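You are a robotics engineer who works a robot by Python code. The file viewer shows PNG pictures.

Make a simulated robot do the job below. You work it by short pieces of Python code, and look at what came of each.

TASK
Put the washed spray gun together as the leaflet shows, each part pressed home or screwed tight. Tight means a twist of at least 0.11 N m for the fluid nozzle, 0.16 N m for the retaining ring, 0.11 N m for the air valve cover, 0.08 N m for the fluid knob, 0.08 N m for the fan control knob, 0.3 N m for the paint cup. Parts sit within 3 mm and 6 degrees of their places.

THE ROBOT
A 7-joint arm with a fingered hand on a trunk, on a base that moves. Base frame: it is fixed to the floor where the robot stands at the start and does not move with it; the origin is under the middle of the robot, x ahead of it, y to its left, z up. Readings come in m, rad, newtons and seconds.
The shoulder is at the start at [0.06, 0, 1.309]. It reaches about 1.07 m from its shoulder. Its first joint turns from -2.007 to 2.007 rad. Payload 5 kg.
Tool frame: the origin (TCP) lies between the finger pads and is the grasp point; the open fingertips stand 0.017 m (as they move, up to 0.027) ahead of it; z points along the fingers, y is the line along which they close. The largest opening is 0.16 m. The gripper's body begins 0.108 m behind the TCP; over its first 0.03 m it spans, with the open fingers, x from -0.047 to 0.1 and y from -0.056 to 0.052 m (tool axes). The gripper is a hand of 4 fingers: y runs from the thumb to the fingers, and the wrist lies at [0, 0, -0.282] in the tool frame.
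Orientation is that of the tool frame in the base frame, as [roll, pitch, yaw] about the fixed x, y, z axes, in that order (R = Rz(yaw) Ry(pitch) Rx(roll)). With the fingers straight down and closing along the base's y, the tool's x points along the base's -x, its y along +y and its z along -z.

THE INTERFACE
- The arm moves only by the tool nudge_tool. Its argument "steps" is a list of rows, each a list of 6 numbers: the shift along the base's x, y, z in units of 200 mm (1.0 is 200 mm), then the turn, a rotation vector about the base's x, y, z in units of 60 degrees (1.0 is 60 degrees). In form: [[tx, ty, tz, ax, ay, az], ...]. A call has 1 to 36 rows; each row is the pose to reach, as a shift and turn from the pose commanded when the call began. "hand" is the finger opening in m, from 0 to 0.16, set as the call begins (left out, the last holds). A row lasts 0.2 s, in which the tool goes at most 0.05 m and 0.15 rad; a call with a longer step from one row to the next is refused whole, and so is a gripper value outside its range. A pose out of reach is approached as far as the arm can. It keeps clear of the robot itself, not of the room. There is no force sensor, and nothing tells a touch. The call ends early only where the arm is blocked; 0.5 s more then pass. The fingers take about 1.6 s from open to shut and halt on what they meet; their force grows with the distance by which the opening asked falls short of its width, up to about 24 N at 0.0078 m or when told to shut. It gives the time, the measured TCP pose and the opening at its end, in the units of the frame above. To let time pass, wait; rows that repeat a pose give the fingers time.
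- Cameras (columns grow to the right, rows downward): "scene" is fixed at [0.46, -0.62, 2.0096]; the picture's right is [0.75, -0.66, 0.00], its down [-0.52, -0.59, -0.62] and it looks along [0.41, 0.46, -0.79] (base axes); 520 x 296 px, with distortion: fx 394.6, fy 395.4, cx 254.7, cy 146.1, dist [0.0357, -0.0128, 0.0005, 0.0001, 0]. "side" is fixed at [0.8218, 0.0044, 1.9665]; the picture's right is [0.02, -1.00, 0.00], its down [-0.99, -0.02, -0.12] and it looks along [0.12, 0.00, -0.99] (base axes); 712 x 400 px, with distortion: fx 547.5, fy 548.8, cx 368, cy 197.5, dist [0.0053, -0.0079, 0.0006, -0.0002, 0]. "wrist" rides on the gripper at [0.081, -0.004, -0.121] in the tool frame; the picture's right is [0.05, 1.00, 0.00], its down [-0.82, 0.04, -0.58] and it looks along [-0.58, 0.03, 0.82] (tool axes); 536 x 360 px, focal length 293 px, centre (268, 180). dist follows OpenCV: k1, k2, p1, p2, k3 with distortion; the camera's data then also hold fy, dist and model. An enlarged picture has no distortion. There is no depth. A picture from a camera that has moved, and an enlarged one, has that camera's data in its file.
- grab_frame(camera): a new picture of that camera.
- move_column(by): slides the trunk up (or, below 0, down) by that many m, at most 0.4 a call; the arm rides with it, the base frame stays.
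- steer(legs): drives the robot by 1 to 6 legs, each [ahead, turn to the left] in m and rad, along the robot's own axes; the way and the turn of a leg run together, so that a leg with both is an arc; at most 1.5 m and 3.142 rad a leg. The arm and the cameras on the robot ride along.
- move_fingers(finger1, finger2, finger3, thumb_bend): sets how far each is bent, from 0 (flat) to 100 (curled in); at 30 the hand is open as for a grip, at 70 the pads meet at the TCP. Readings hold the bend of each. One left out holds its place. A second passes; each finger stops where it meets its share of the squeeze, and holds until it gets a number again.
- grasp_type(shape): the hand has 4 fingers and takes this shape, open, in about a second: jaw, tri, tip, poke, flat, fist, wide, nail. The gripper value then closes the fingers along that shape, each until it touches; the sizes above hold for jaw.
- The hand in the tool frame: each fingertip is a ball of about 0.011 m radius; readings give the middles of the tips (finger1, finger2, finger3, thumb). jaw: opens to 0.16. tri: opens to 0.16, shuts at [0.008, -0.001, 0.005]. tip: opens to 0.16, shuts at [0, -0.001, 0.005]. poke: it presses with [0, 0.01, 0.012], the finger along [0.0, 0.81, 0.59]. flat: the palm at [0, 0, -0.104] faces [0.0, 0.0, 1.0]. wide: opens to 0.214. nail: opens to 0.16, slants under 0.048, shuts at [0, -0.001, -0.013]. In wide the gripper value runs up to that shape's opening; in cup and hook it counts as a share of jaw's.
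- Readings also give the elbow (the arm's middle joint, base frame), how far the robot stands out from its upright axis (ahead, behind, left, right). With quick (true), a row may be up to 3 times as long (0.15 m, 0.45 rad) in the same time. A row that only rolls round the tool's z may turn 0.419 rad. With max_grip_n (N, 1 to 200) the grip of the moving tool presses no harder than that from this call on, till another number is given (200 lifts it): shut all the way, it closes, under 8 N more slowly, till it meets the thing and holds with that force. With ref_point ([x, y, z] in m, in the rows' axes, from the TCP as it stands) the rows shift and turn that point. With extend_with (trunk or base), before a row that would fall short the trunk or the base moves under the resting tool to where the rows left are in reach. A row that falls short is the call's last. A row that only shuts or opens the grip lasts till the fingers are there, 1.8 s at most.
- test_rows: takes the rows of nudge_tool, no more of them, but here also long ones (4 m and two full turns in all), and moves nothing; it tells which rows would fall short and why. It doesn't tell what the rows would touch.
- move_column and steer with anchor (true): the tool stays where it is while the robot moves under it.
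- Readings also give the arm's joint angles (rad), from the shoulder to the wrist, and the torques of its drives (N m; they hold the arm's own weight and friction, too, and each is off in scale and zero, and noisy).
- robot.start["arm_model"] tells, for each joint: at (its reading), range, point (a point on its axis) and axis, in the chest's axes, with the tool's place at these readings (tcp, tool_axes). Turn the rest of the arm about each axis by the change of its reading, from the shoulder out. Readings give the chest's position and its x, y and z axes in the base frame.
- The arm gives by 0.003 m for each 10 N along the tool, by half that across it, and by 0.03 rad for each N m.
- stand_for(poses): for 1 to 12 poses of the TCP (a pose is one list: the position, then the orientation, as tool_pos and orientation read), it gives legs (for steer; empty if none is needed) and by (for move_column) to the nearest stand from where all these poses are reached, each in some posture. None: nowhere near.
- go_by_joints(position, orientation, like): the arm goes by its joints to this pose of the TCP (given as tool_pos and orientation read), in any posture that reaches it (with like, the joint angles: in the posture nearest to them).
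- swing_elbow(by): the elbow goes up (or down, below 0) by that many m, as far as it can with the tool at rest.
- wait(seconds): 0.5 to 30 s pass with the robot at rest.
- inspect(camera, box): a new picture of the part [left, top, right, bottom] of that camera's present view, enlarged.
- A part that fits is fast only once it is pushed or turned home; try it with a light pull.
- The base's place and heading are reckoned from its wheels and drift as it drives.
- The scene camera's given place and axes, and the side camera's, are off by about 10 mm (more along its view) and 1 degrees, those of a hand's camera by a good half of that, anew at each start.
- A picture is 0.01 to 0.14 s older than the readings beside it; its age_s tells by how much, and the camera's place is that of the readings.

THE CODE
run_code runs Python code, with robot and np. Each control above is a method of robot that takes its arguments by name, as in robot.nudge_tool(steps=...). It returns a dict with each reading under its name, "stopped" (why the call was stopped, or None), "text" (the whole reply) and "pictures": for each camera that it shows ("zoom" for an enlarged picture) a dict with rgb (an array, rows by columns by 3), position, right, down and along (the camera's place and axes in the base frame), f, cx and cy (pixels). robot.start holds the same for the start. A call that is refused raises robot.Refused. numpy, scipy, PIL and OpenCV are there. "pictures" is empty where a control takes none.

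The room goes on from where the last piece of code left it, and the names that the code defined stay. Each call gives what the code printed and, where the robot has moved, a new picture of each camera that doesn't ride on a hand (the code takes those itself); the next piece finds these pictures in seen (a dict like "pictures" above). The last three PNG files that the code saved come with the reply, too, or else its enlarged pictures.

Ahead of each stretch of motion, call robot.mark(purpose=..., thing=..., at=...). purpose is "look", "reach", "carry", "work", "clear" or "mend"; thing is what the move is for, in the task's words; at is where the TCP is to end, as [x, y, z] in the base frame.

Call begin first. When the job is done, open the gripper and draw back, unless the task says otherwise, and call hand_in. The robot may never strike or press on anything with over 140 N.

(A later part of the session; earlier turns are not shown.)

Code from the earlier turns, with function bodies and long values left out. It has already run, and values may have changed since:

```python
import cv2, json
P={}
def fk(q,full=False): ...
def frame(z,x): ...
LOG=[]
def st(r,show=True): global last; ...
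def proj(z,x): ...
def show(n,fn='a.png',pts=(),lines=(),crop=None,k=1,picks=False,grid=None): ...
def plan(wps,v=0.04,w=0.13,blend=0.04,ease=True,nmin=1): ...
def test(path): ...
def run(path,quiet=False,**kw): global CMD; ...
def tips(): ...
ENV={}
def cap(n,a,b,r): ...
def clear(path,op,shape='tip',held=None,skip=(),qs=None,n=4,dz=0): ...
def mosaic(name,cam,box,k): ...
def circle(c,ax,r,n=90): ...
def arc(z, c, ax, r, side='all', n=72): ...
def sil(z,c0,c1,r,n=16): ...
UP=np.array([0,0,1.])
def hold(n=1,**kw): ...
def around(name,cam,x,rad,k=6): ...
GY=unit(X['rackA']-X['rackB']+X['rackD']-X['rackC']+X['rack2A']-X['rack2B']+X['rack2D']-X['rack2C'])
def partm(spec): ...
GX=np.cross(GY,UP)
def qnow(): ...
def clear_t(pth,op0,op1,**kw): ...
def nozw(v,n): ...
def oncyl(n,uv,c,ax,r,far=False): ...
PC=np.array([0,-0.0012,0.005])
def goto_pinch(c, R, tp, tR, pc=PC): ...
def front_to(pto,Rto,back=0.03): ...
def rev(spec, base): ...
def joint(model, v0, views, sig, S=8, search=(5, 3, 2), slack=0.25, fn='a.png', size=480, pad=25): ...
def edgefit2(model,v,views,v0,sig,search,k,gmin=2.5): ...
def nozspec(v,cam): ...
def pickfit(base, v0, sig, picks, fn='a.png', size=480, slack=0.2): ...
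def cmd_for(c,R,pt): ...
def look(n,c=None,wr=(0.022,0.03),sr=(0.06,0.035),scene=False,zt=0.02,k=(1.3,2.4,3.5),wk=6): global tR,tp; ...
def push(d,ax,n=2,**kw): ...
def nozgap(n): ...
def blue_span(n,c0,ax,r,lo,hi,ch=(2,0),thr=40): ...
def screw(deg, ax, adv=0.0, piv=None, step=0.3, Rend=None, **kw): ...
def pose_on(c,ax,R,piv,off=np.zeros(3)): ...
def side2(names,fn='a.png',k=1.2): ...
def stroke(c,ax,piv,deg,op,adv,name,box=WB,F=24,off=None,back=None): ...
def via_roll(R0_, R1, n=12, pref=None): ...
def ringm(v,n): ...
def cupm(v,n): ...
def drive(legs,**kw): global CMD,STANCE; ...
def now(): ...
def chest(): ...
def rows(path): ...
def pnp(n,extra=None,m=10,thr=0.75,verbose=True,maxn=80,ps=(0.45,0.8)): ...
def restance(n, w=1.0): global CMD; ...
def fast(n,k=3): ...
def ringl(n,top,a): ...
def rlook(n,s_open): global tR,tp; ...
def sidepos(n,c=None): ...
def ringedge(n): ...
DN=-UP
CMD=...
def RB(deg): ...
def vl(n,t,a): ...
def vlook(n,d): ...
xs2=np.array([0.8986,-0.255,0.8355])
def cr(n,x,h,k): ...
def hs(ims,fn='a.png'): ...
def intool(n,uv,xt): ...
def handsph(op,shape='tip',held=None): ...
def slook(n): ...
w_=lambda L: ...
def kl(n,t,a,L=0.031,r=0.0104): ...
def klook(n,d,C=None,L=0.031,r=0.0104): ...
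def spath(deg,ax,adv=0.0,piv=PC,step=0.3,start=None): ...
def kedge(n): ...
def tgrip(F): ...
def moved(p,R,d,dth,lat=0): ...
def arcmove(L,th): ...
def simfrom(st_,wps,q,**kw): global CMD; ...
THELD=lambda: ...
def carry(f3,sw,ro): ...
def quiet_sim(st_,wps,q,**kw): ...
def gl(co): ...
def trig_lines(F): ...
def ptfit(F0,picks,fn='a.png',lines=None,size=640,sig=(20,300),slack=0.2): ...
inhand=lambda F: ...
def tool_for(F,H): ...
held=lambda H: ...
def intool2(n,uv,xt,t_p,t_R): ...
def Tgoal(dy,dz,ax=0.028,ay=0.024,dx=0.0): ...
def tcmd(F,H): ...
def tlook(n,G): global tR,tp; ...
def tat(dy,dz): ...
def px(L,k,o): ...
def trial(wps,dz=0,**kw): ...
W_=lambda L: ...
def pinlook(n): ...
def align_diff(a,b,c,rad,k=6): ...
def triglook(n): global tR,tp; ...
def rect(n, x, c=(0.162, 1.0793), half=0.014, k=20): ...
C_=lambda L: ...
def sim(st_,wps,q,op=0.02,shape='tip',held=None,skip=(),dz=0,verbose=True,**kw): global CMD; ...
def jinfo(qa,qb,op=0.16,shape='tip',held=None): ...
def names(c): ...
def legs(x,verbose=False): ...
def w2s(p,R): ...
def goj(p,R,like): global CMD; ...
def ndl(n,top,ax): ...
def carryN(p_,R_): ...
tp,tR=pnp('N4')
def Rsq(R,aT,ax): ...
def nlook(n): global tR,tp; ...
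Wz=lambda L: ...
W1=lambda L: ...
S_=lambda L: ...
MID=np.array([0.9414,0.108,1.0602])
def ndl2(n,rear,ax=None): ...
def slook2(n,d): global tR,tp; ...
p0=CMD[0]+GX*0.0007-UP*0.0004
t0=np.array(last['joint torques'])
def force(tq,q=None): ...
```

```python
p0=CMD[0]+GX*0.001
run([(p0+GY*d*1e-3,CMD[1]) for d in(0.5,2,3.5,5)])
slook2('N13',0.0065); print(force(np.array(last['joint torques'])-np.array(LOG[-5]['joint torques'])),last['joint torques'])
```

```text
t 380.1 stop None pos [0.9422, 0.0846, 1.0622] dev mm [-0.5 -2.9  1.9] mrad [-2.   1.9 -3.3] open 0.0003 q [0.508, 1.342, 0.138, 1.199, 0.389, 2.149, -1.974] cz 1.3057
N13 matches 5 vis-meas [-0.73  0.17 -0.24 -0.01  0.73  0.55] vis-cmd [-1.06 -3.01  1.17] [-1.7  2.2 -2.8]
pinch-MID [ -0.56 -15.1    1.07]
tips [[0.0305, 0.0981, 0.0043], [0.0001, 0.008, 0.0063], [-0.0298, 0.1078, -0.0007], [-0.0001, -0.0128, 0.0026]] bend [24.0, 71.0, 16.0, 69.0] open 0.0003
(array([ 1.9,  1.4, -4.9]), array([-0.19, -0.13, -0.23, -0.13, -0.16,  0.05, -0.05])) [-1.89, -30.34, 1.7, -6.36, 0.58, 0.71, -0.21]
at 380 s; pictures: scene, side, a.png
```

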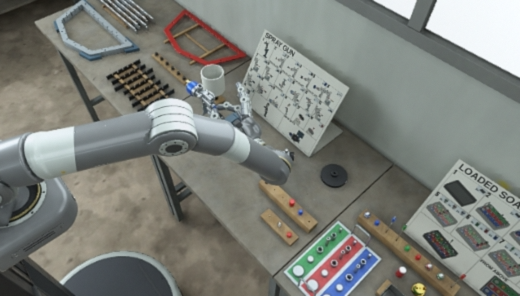

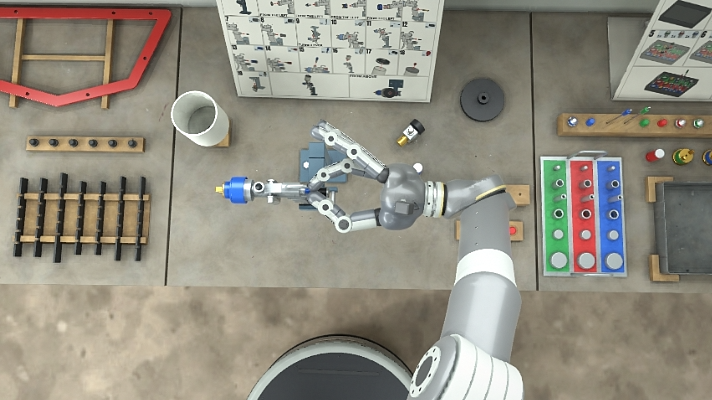

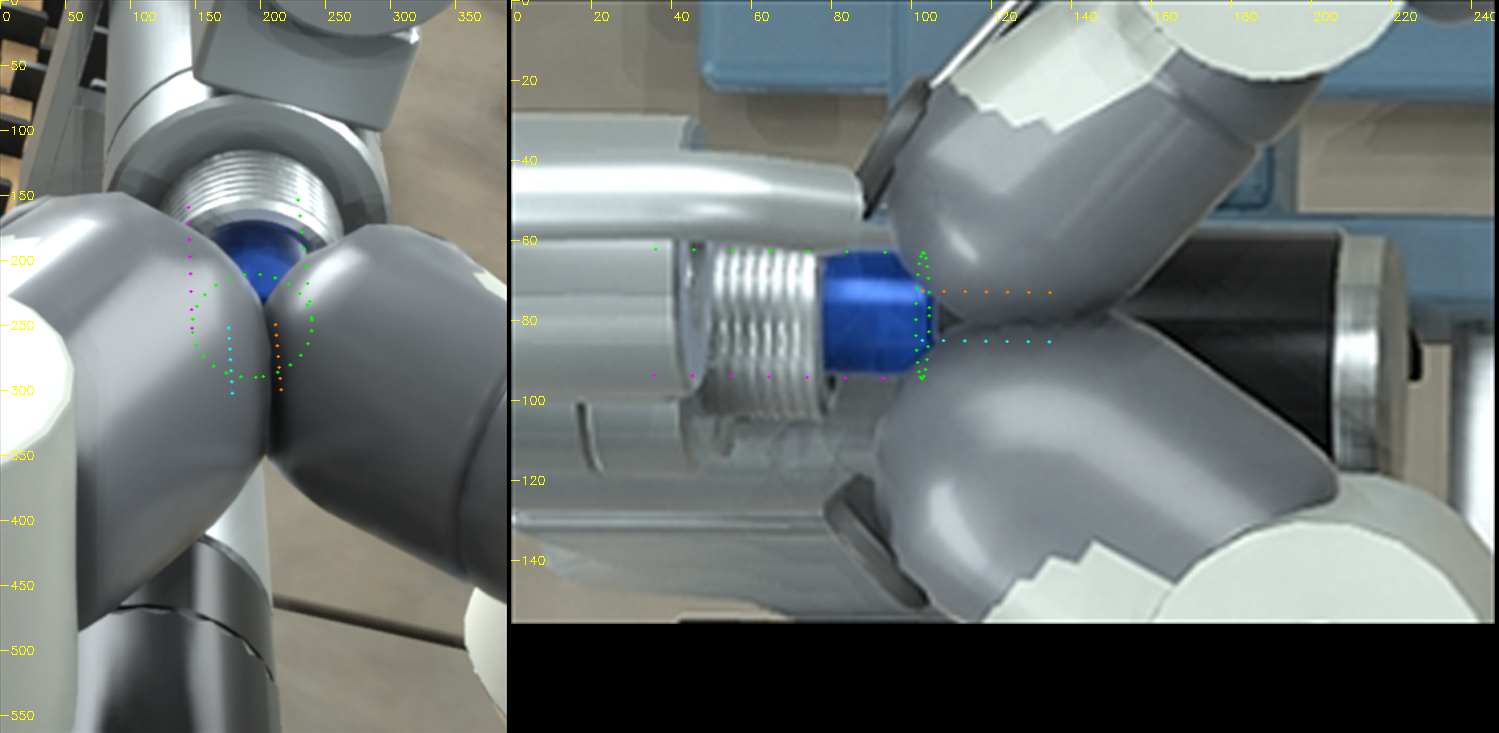

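```python
p0=CMD[0].copy(); t1=np.array(last['joint torques'])
run([(p0+GY*d*1e-3,CMD[1]) for d in(1.3,2.5,3.5)])
slook2('N14',0.006); print(force(np.array(last['joint torques'])-t1),last['joint torques'])
```

```text
t 380.7 stop None pos [0.9436, 0.0872, 1.0614] dev mm [ 0.9 -3.8  1.1] mrad [-2.   1.9 -4.3] open 0.0003 q [0.506, 1.339, 0.138, 1.204, 0.394, 2.143, -1.974] cz 1.3057
N14 matches 4 vis-meas [-1.22  0.27 -0.22  0.09  1.13  0.77] vis-cmd [-0.95 -4.32  1.37] [-2.7  2.4 -4. ]
pinch-MID [ -0.45 -12.92   1.27]
tips [[0.0305, 0.0981, 0.0043], [0.0001, 0.008, 0.0063], [-0.0298, 0.1078, -0.0007], [-0.0001, -0.0128, 0.0026]] bend [24.0, 71.0, 16.0, 69.0] open 0.0003
(array([-0.2,  2.6, -0. ]), array([-0.05, -0.23, -0.12,  0.24,  0.19, -0.34,  0.  ])) [-3.51, -30.18, 2.45, -5.6, 0.68, 0.34, -0.21]
at 381 s; pictures: scene, side, a.png
```

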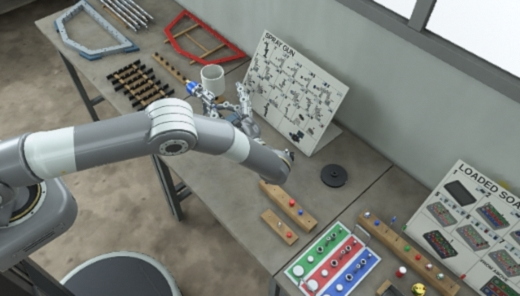

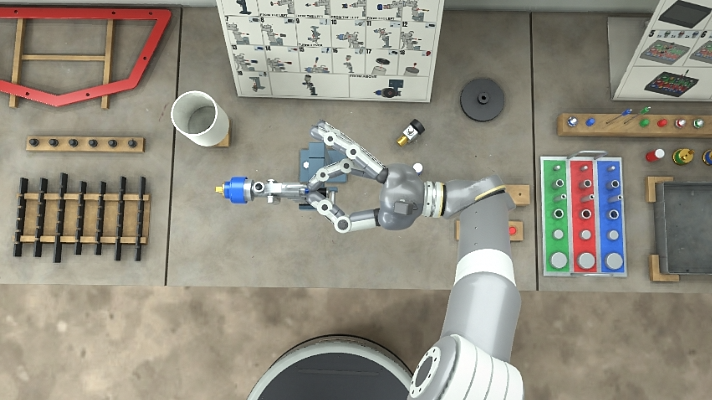

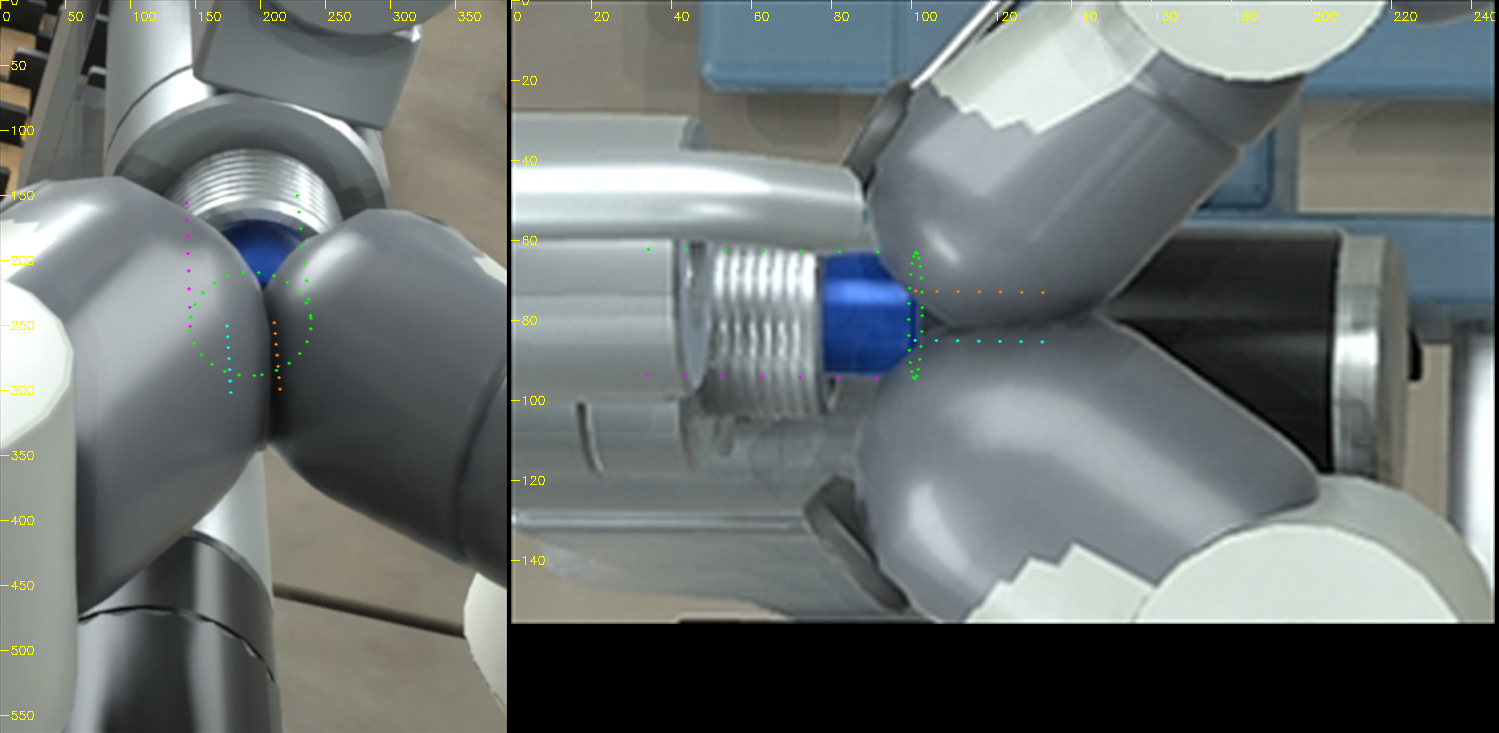

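```python
p0=CMD[0].copy(); t1=np.array(last['joint torques'])
run([(p0+GY*d*1e-3,CMD[1]) for d in(1.2,2.2)])
slook2('N15',0.006); print(force(np.array(last['joint torques'])-t1),last['joint torques'])
hs([show(n,None,k=8,crop=(60,50,130,110),grid=10) for n in('N13s','N14s','N15s')],'b.png')
```

```text
t 381.2 stop None pos [0.9437, 0.0875, 1.0615] dev mm [ 1.  -5.7  1.2] mrad [-3.1  0.9 -4.6] open 0.0003 q [0.506, 1.339, 0.138, 1.206, 0.396, 2.142, -1.972] cz 1.3057
N15 matches 4 vis-meas [-1.4   0.32 -0.25  0.11  1.32  0.88] vis-cmd [-1.   -6.16  1.43] [-3.6  2.2 -4.3]
pinch-MID [ -0.51 -12.55   1.32]
tips [[0.0305, 0.0981, 0.0043], [0.0001, 0.008, 0.0063], [-0.0298, 0.1078, -0.0007], [-0.0001, -0.0128, 0.0026]] bend [24.0, 71.0, 16.0, 69.0] open 0.0003
(array([ 2.3,  3.7, -1. ]), array([ 0.01,  0.19, -0.  , -0.07,  0.03,  0.34,  0.04])) [-5.7, -29.52, 3.71, -5.54, 1.03, 0.51, -0.17]
at 381 s; pictures: scene, side, a.png, b.png
```

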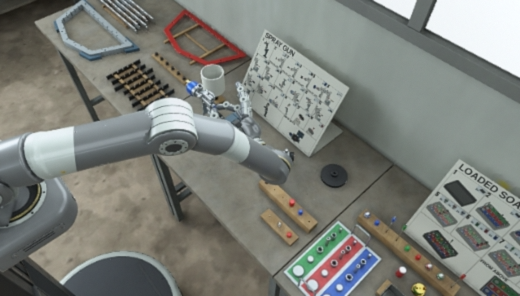

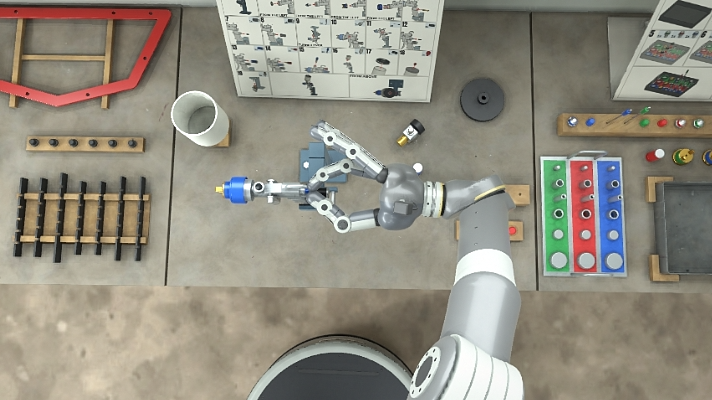

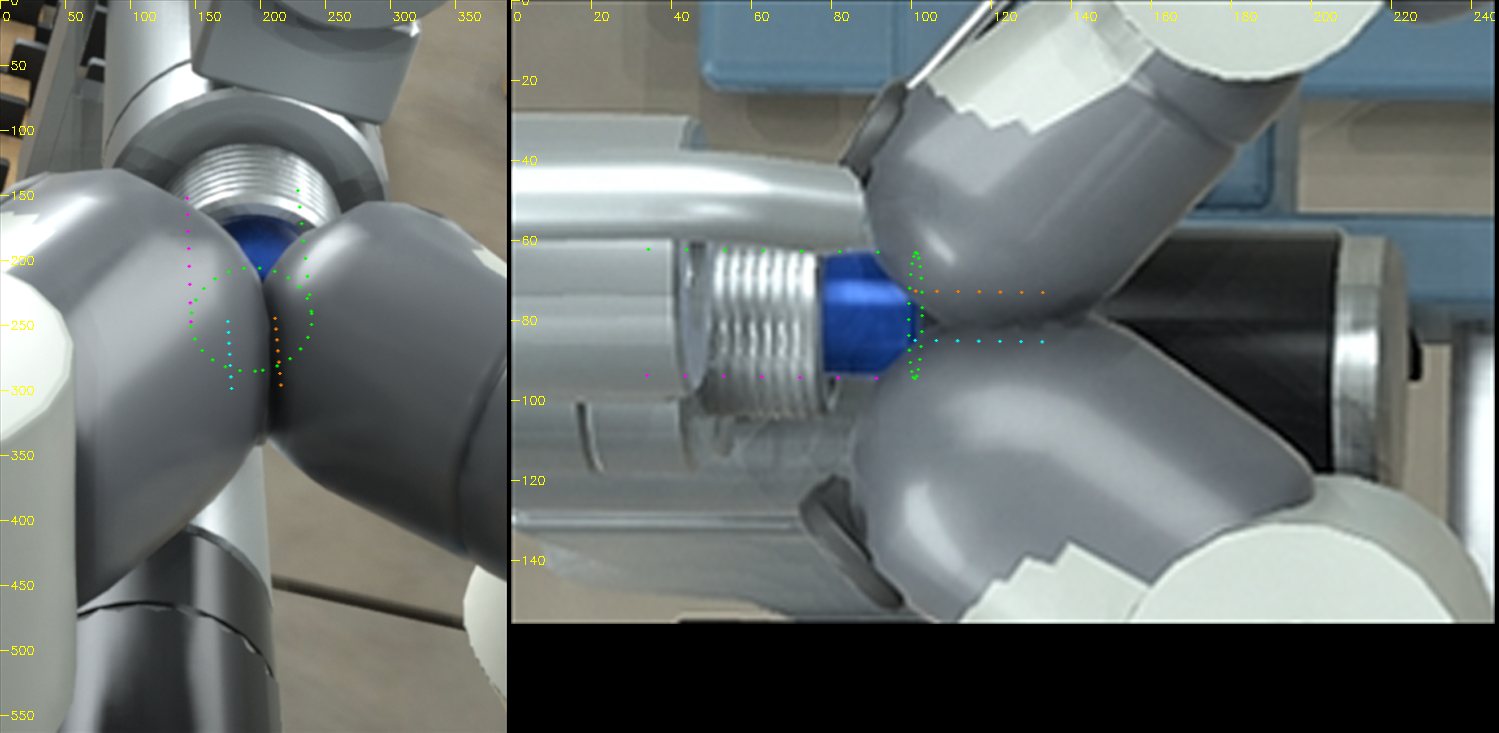

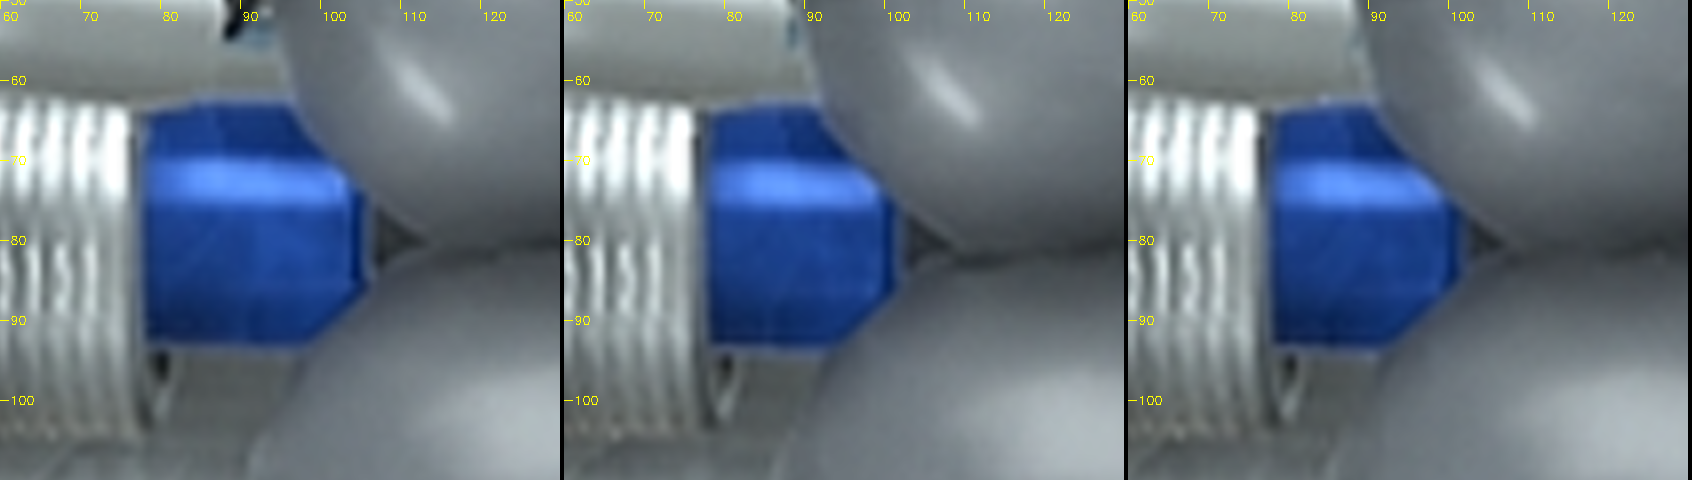

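```python
robot.mark(purpose='clear',thing='needle',at=[0.9414,0.065,1.06])
p0=CMD[0].copy()
run([(p0-GY*d*1e-3,CMD[1]) for d in(2,4,8,18,28)],hand=0.018)
slook2('N16',0.0062)
hs([show('N16z',None,k=4,crop=(100,130,260,300),lines=ndl2('N16z',MID-GY*0.0062)+[circle(MID,GY,0.0073,90),circle(MID-GY*0.0158,GY,0.0012,40)]),show('N16s',None,k=7,crop=(40,40,160,120),grid=10)],'b.png')
xs2=np.array(xs2); print(xs2)
around('s2_s','side',xs2-UP*0.01,(0.02,0.02)); around('s2_c','scene',xs2-UP*0.01,(0.025,0.025))
hs([show('s2_s',None,k=6,grid=10),show('s2_c',None,k=7,grid=10)],'c.png')
```

```text
t 382.7 stop None pos [0.944, 0.0658, 1.0602] dev mm [ 1.2  0.6 -0.1] mrad [-4.1  0.9  1.4] open 0.0199 q [0.538, 1.365, 0.148, 1.145, 0.339, 2.185, -1.969] cz 1.3059
N16 matches 10 vis-meas [-0.27 -0.35  0.16 -0.04  0.73 -0.49] vis-cmd [ 0.51 -0.2   0.13] [-3.2  1.1  0.3]
pinch-MID [  1.02 -34.61   0.02]
tips [[0.0305, 0.1225, -0.014], [-0.0002, 0.0206, 0.0064], [-0.0298, 0.1246, -0.0144], [0.0, -0.0222, 0.0043]] bend [3.0, 65.0, 2.0, 65.0] open 0.0199
[ 0.8986 -0.255   0.8355]
at 383 s; pictures: scene, side, a.png, b.png, c.png
```

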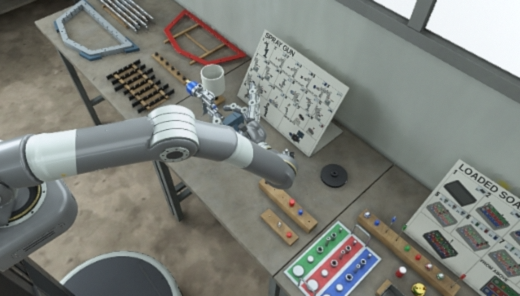

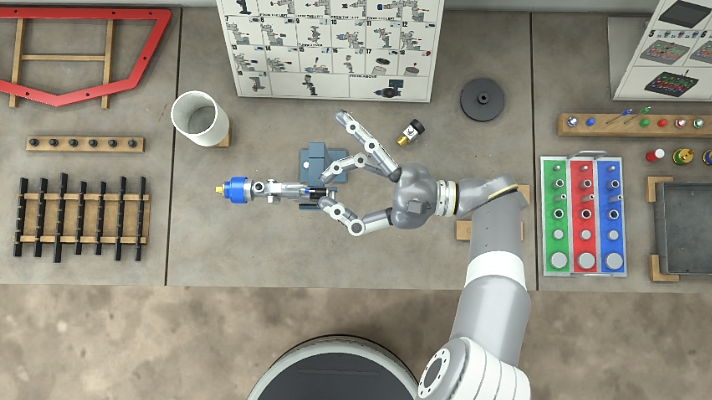

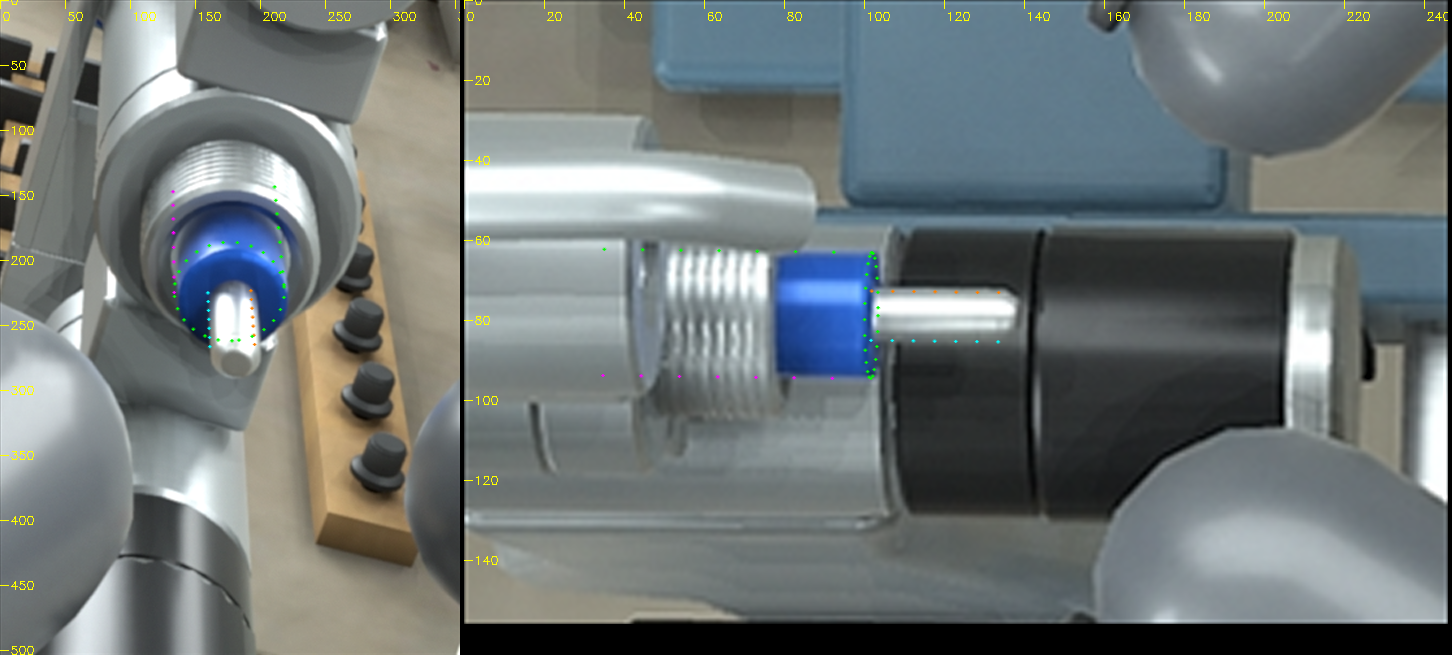

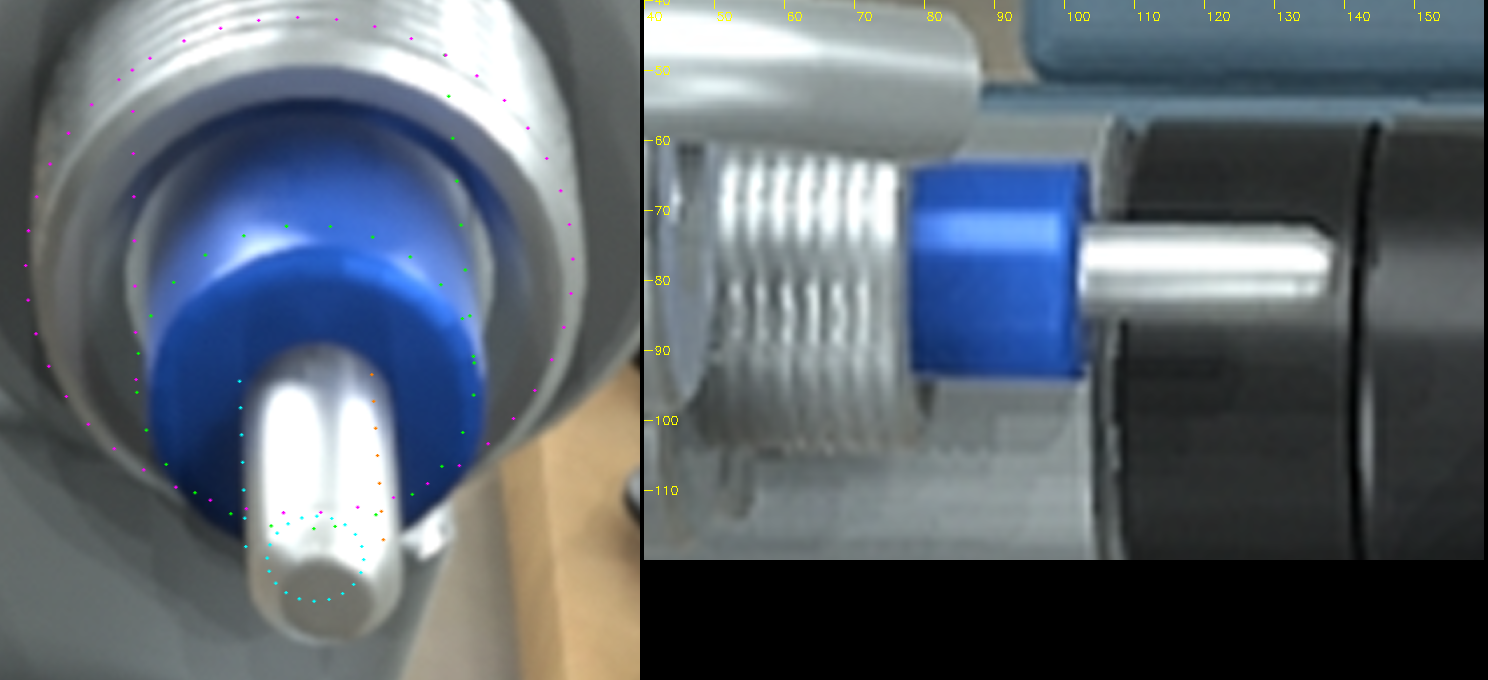

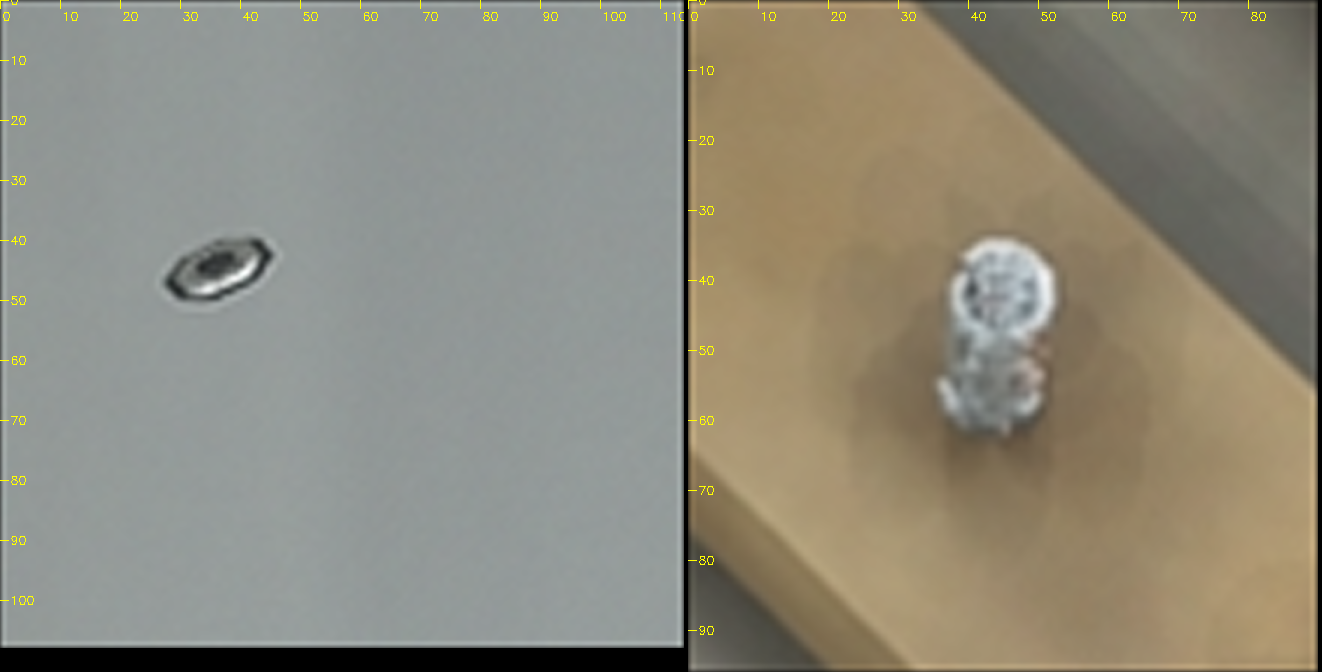

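```python
def rectY(n,c,half=0.009,k=24,rs=(0.0044,)):
    N_=int(2*half*1000*k); u=(np.arange(N_)+0.5-N_/2)/k/1000
    U_,V_=np.meshgrid(u,u); pts=c+U_.ravel()[:,None]*GX-V_.ravel()[:,None]*UP
    uv=proj(n,pts)/P[n]['s']-0.5
    im=cv2.remap(P[n]['rgb'],uv[:,0].reshape(N_,N_).astype(np.float32),uv[:,1].reshape(N_,N_).astype(np.float32),cv2.INTER_CUBIC)
    for r in rs:
        for t in np.linspace(0,2*np.pi,48,endpoint=False): cv2.circle(im,(int(16*(N_/2-0.5+r*1000*k*np.cos(t))),int(16*(N_/2-0.5+r*1000*k*np.sin(t)))),20,(0,255,0),-1,cv2.LINE_AA,4)
    return im
hs([rectY('N16z',MID,rs=(0.0057,)),rectY('N16z',MID-GY*0.0064,rs=(0.0042,)),rectY('N11z',MID,rs=(0.0057,)),rectY('N11z',MID-GY*0.0180,rs=(0.0042,))],'a.png')
```

```text
at 383 s; pictures: a.png
```

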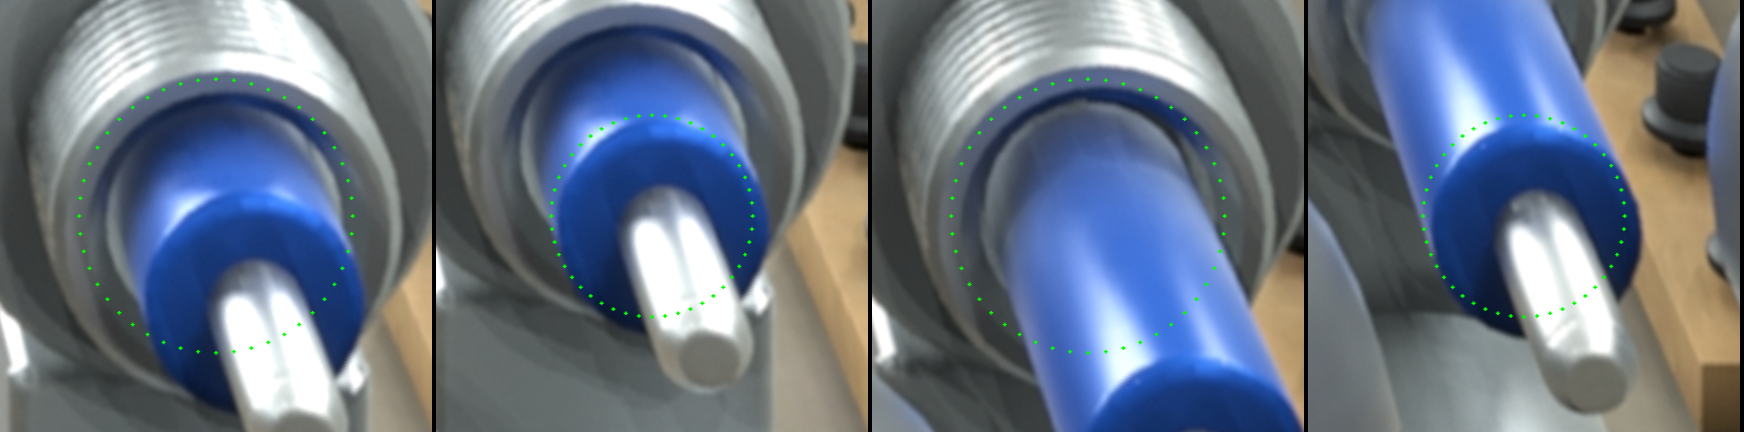

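```python
cap('needle_in',MID-GY*0.0015,MID-GY*0.002,0.0046); cap('stem_in',MID-GY*0.006,MID-GY*0.0145,0.0018)
Rs2=frame(DN,[-1,0,0]); ps2=np.array([xs2[0],xs2[1],0.8310])-Rs2@PC
f_,roll=via_roll(CMD[1],Rs2); print(roll)
wps=[(CMD[0]+np.array([-0.002,-0.04,0.0]),f_(0.05)),(np.array([0.91,-0.17,0.97]),f_(0.75)),(ps2+UP*0.06,Rs2),(ps2+UP*0.025,Rs2)]
p1,q1=sim(CMD,wps,qnow(),op=0.018); print(test(p1))
print(clear([(ps2,Rs2)],0.018,'tip',None,('spr2',),n=6)); print(clear([(ps2,Rs2)],0.008,'tip',np.array([[0,0,0,0.001]]),('spr2',),n=6))
preS=MID-GY*(0.0158+0.005+0.016)-RB(15)@PC
g_,_=via_roll(Rs2,RB(15))
p2,q2=sim((ps2,Rs2),[(ps2+UP*0.04,Rs2),(np.array([0.91,-0.17,0.97]),g_(0.3)),(preS-GY*0.04,g_(0.97)),(preS,RB(15))],q1[-1],op=0.008,held=np.array([[0,0,0.017,0.004]]),skip=('spr2','rack2'))
```

```text
-1.3585641133553465
19 ik 0.0 m [1.37 1.35 2.42 0.91 2.56 0.67 0.56] qend [ 0.46  1.16 -0.11  1.32 -0.04  0.79 -2.43] [('spr2', 'thumb', 18, 14), ('cover_in', 'thumb', 0, 18), ('vent', 'thumb', 18, 23)]
every row is in reach
[('vent', 'thumb', 0, 6), ('rack2', 'thumb', 0, 8), ('rack', 'f3', 0, 14), ('table', 'thumb', 0, 19), ('tray', 'thumb', 0, 52), ('fan', 'f2', 0, 52)]
[('rack2', 'thumb', 0, 8), ('vent', 'thumb', 0, 10), ('rack', 'spare', 0, 11), ('table', 'thumb', 0, 19), ('fan', 'f2', 0, 52), ('filter', 'thumb', 0, 54)]
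19 ik 0.0 m [1.39 1.3  2.45 0.82 2.59 0.55 0.56] qend [ 0.51  1.39  0.12  1.08  0.27  2.27 -2.  ] [('stem_in', 'held', 18, 5), ('cover_in', 'thumb', 18, 10), ('needle_in', 'held', 18, 14)]
at 383 s; pictures: scene, side
```

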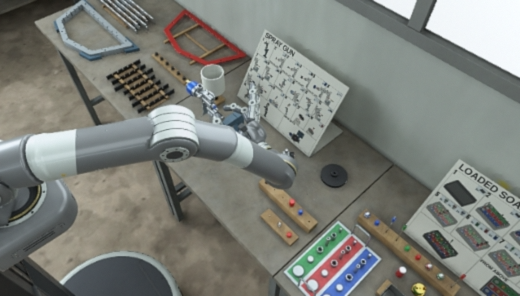

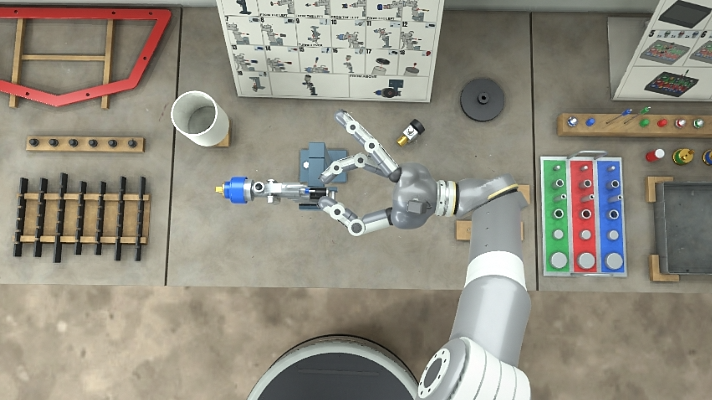

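```python
robot.mark(purpose='reach',thing='long spring',at=list(ps2.round(4)))
run(p1,hand=0.016)
look('S1',c=xs2-UP*0.01,wr=(0.018,0.02),sr=None,k=(2,2,3))
def sprl(n,top,ax,L=0.021,r=0.00396): return sil(n,top,top-ax*L,r,n=16)+[arc(n,top,ax,r,n=50),arc(n,top-ax*L,ax,r,'near',n=50)]
show('S1z','a.png',k=2,grid=20,lines=sprl('S1z',xs2,UP)); print(tR.T@(xs2-tp)*1000)
```

```text
t 387.1 stop None pos [0.8969, -0.2567, 0.8603] dev mm [-0.2  0.2 -0.7] mrad [-1.6  0.  -3.7] open 0.0159 q [0.459, 1.164, -0.11, 1.314, -0.044, 0.78, -2.421] cz 1.3087
S1 matches 36 vis-meas [-0.27  0.69  0.62 -0.54 -0.09 -1.08] vis-cmd [-0.1   0.66  0.24] [-2.2  0.2 -4.2]
[-0.1114 -1.8047 25.7463]
at 387 s; pictures: scene, side, z.png, a.png
```

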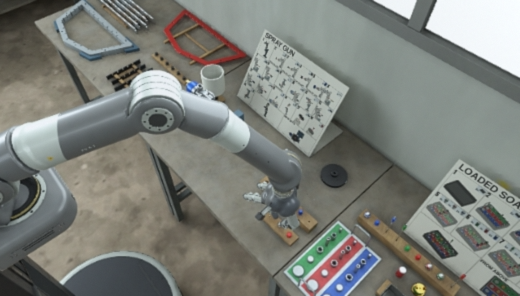

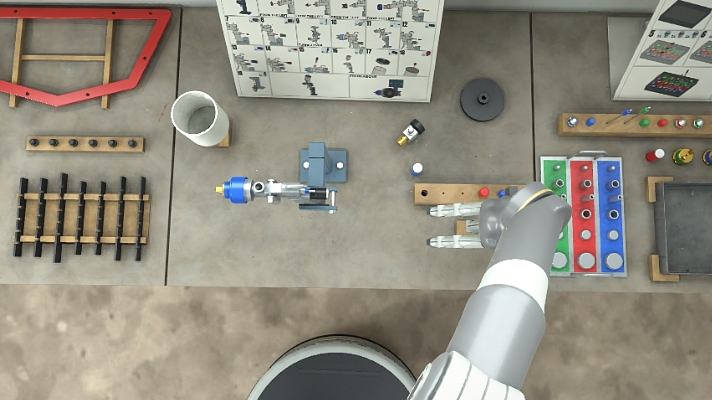

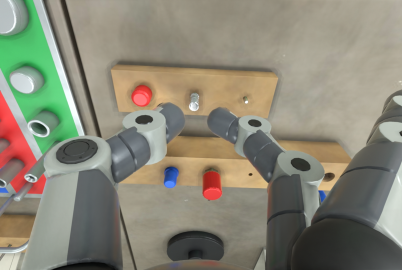

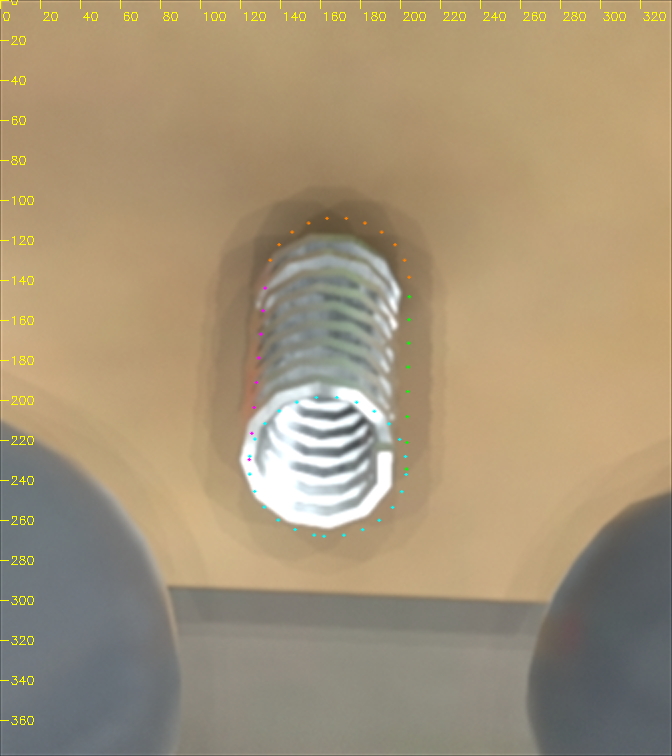

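```python
C_=lambda L:px([(u-688,v) for u,v in L],7,(0,0))
picks={'S1z':(2,[(lambda v:('a',0,v[5]),[(241,458),(393,460),(322,384),(322,528)]),(lambda v:('a',v[6],v[5],'near'),[(330,234),(272,265),(388,265)]),(lambda v:('s',0,v[6],v[5]),[(256,305),(402,300)])]),
       's2_c':(1,[(lambda v:('a',0,v[5]),C_([(950,292),(1056,292),(1003,238)])),(lambda v:('a',v[6],v[5],'near'),C_([(990,436),(940,398),(1040,405)]))])}
v=pickfit(UP,np.r_[xs2*1000,0,0,3.9,20],np.array([3,3,3,15,15,0.5,3]),picks)
```

```text
fit [ 898.49 -255.56  834.65  -20.53   -9.64    3.94   18.39] sd [ 0.52  0.1   0.97 14.77  4.38  0.04  0.6 ] slack [-0.   -0.01  0.02 -0.1 ] 
 res [-0.8 -1.1  1.1  1.   0.7 -1.2 -0.4 -0.5  0.   0.1  0.4  0.5  0.   0.3  0.1]
at 387 s; pictures: a.png
```

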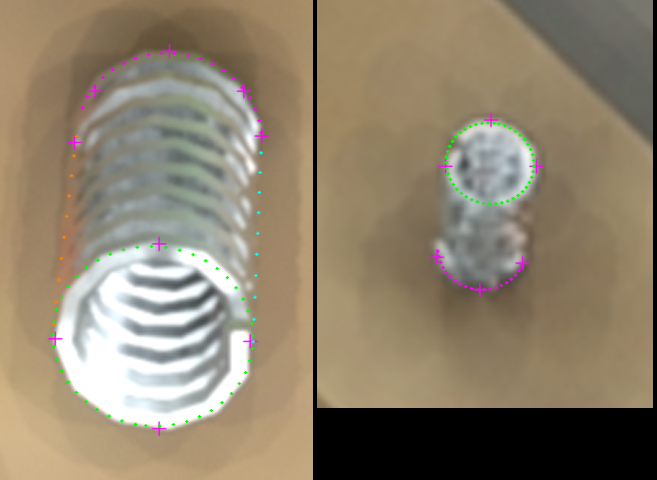

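```python
xs2=np.array([0.8986,-0.2555,0.8347])
tg=np.array([xs2[0],xs2[1],0.8305])-Rs2@PC; c_=tg-(tp-CMD[0])+UP*0.0005
run(plan([(np.r_[c_[:2],CMD[0][2]-0.008],Rs2),(c_,Rs2)],v=0.01,blend=0.004))
look('S2',c=xs2-UP*0.008,wr=(0.022,0.022),sr=None,k=(2,2,3))
show('S2z','a.png',k=1.6,grid=20,lines=sprl('S2z',xs2,UP,0.019)); print(tR.T@(xs2-tp)*1000)
```

```text
t 388.3 stop None pos [0.8977, -0.2583, 0.8355] dev mm [ 0.6 -0.2 -0.3] mrad [-1.6  0.  -3.7] open 0.0159 q [0.468, 1.22, -0.103, 1.272, -0.042, 0.763, -2.414] cz 1.3087
S2 matches 29 vis-meas [-0.26 -0.58  0.34 -0.34  0.91 -1.49] vis-cmd [-0.1  -0.7   0.41] [-1.   0.5 -5.1]
[-0.0028  0.1663  1.4715]
at 388 s; pictures: scene, side, z.png, a.png
```

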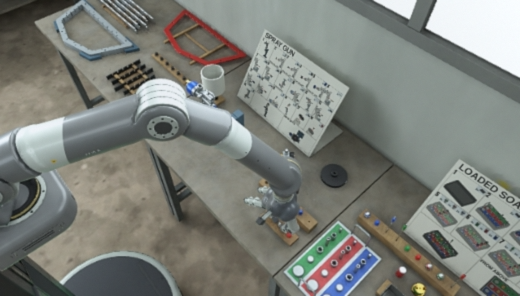

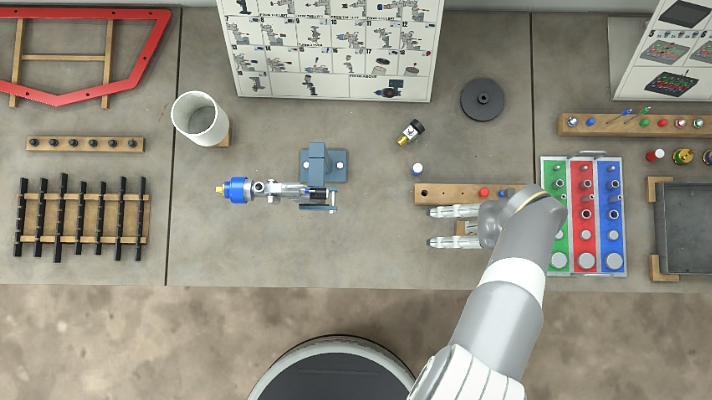

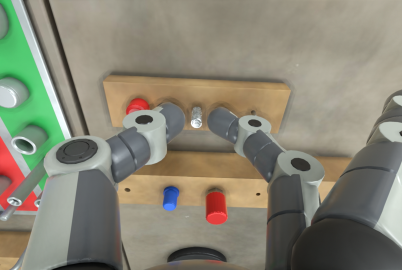

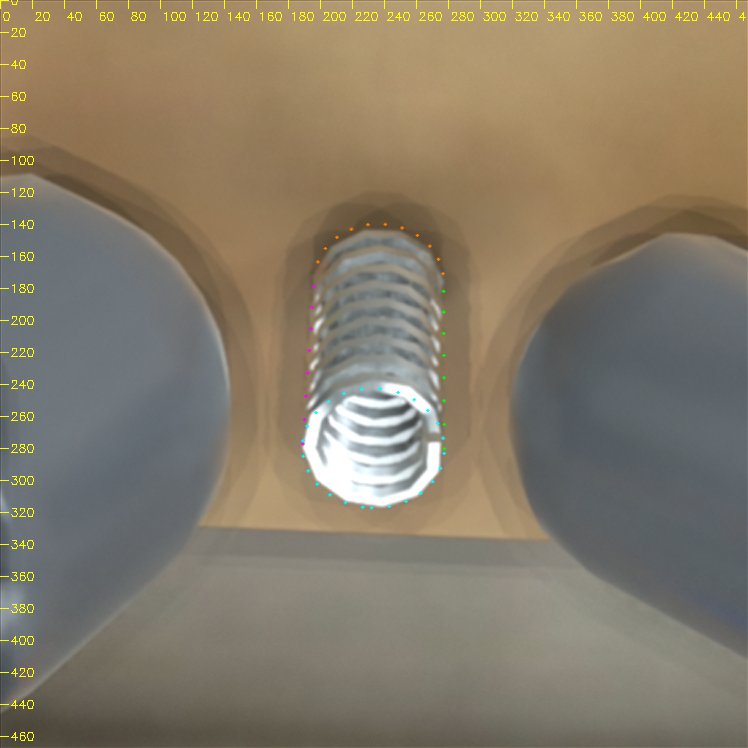

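```python
run([(CMD[0]+np.array([0,0.0004,-0.0012]),Rs2)],quiet=True)
hold(2,hand=0.0,max_grip_n=8); tips()
around('S3z','wrist',xs2-UP*0.008,(0.022,0.022))
ENV.pop('spr2',None)
robot.mark(purpose='carry',thing='long spring',at=[0.9414,0.081,1.06])
p0=CMD[0].copy()
run([(p0+UP*d*1e-3,CMD[1]) for d in(4,11,19,28)]); tips()
look('S4',wr=(0.022,0.022),sr=None,zt=0.01,scene=(0.03,0.03),k=(1.6,2,5))
hs([show('S3z',None,k=1.4),show('S4z',None,k=1.4,grid=20)],'a.png')
```

```text
t 390.5 stop None pos [0.8969, -0.2577, 0.8346] dev mm [-0.2  0.   0. ] mrad [-1.6  0.  -3.7] open 0.0051 q [0.466, 1.22, -0.101, 1.276, -0.04, 0.757, -2.412] cz 1.3087
tips [[0.0297, 0.1056, -0.0011], [0.0006, 0.0121, 0.0058], [-0.0303, 0.1068, -0.0003], [0.0002, -0.0158, 0.0044]] bend [18.0, 70.0, 17.0, 68.0] open 0.0051
t 391.8 stop None pos [0.8972, -0.2577, 0.8615] dev mm [ 0.1  0.  -1.1] mrad [-1.6  0.  -3.7] open 0.0054 q [0.456, 1.159, -0.12, 1.316, -0.03, 0.784, -2.433] cz 1.3075
tips [[0.0304, 0.0951, 0.0051], [0.0, 0.0111, 0.0054], [-0.0298, 0.0972, 0.0036], [0.0003, -0.0147, 0.0028]] bend [27.0, 70.0, 24.0, 68.0] open 0.0054
S4 matches 30 vis-meas [-0.5   0.03  0.87 -1.2  -0.5  -0.33] vis-cmd [-0.83 -0.51  0.19] [-2.  -0.9 -3.9]
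at 392 s; pictures: scene, side, z.png, c.png, a.png
```

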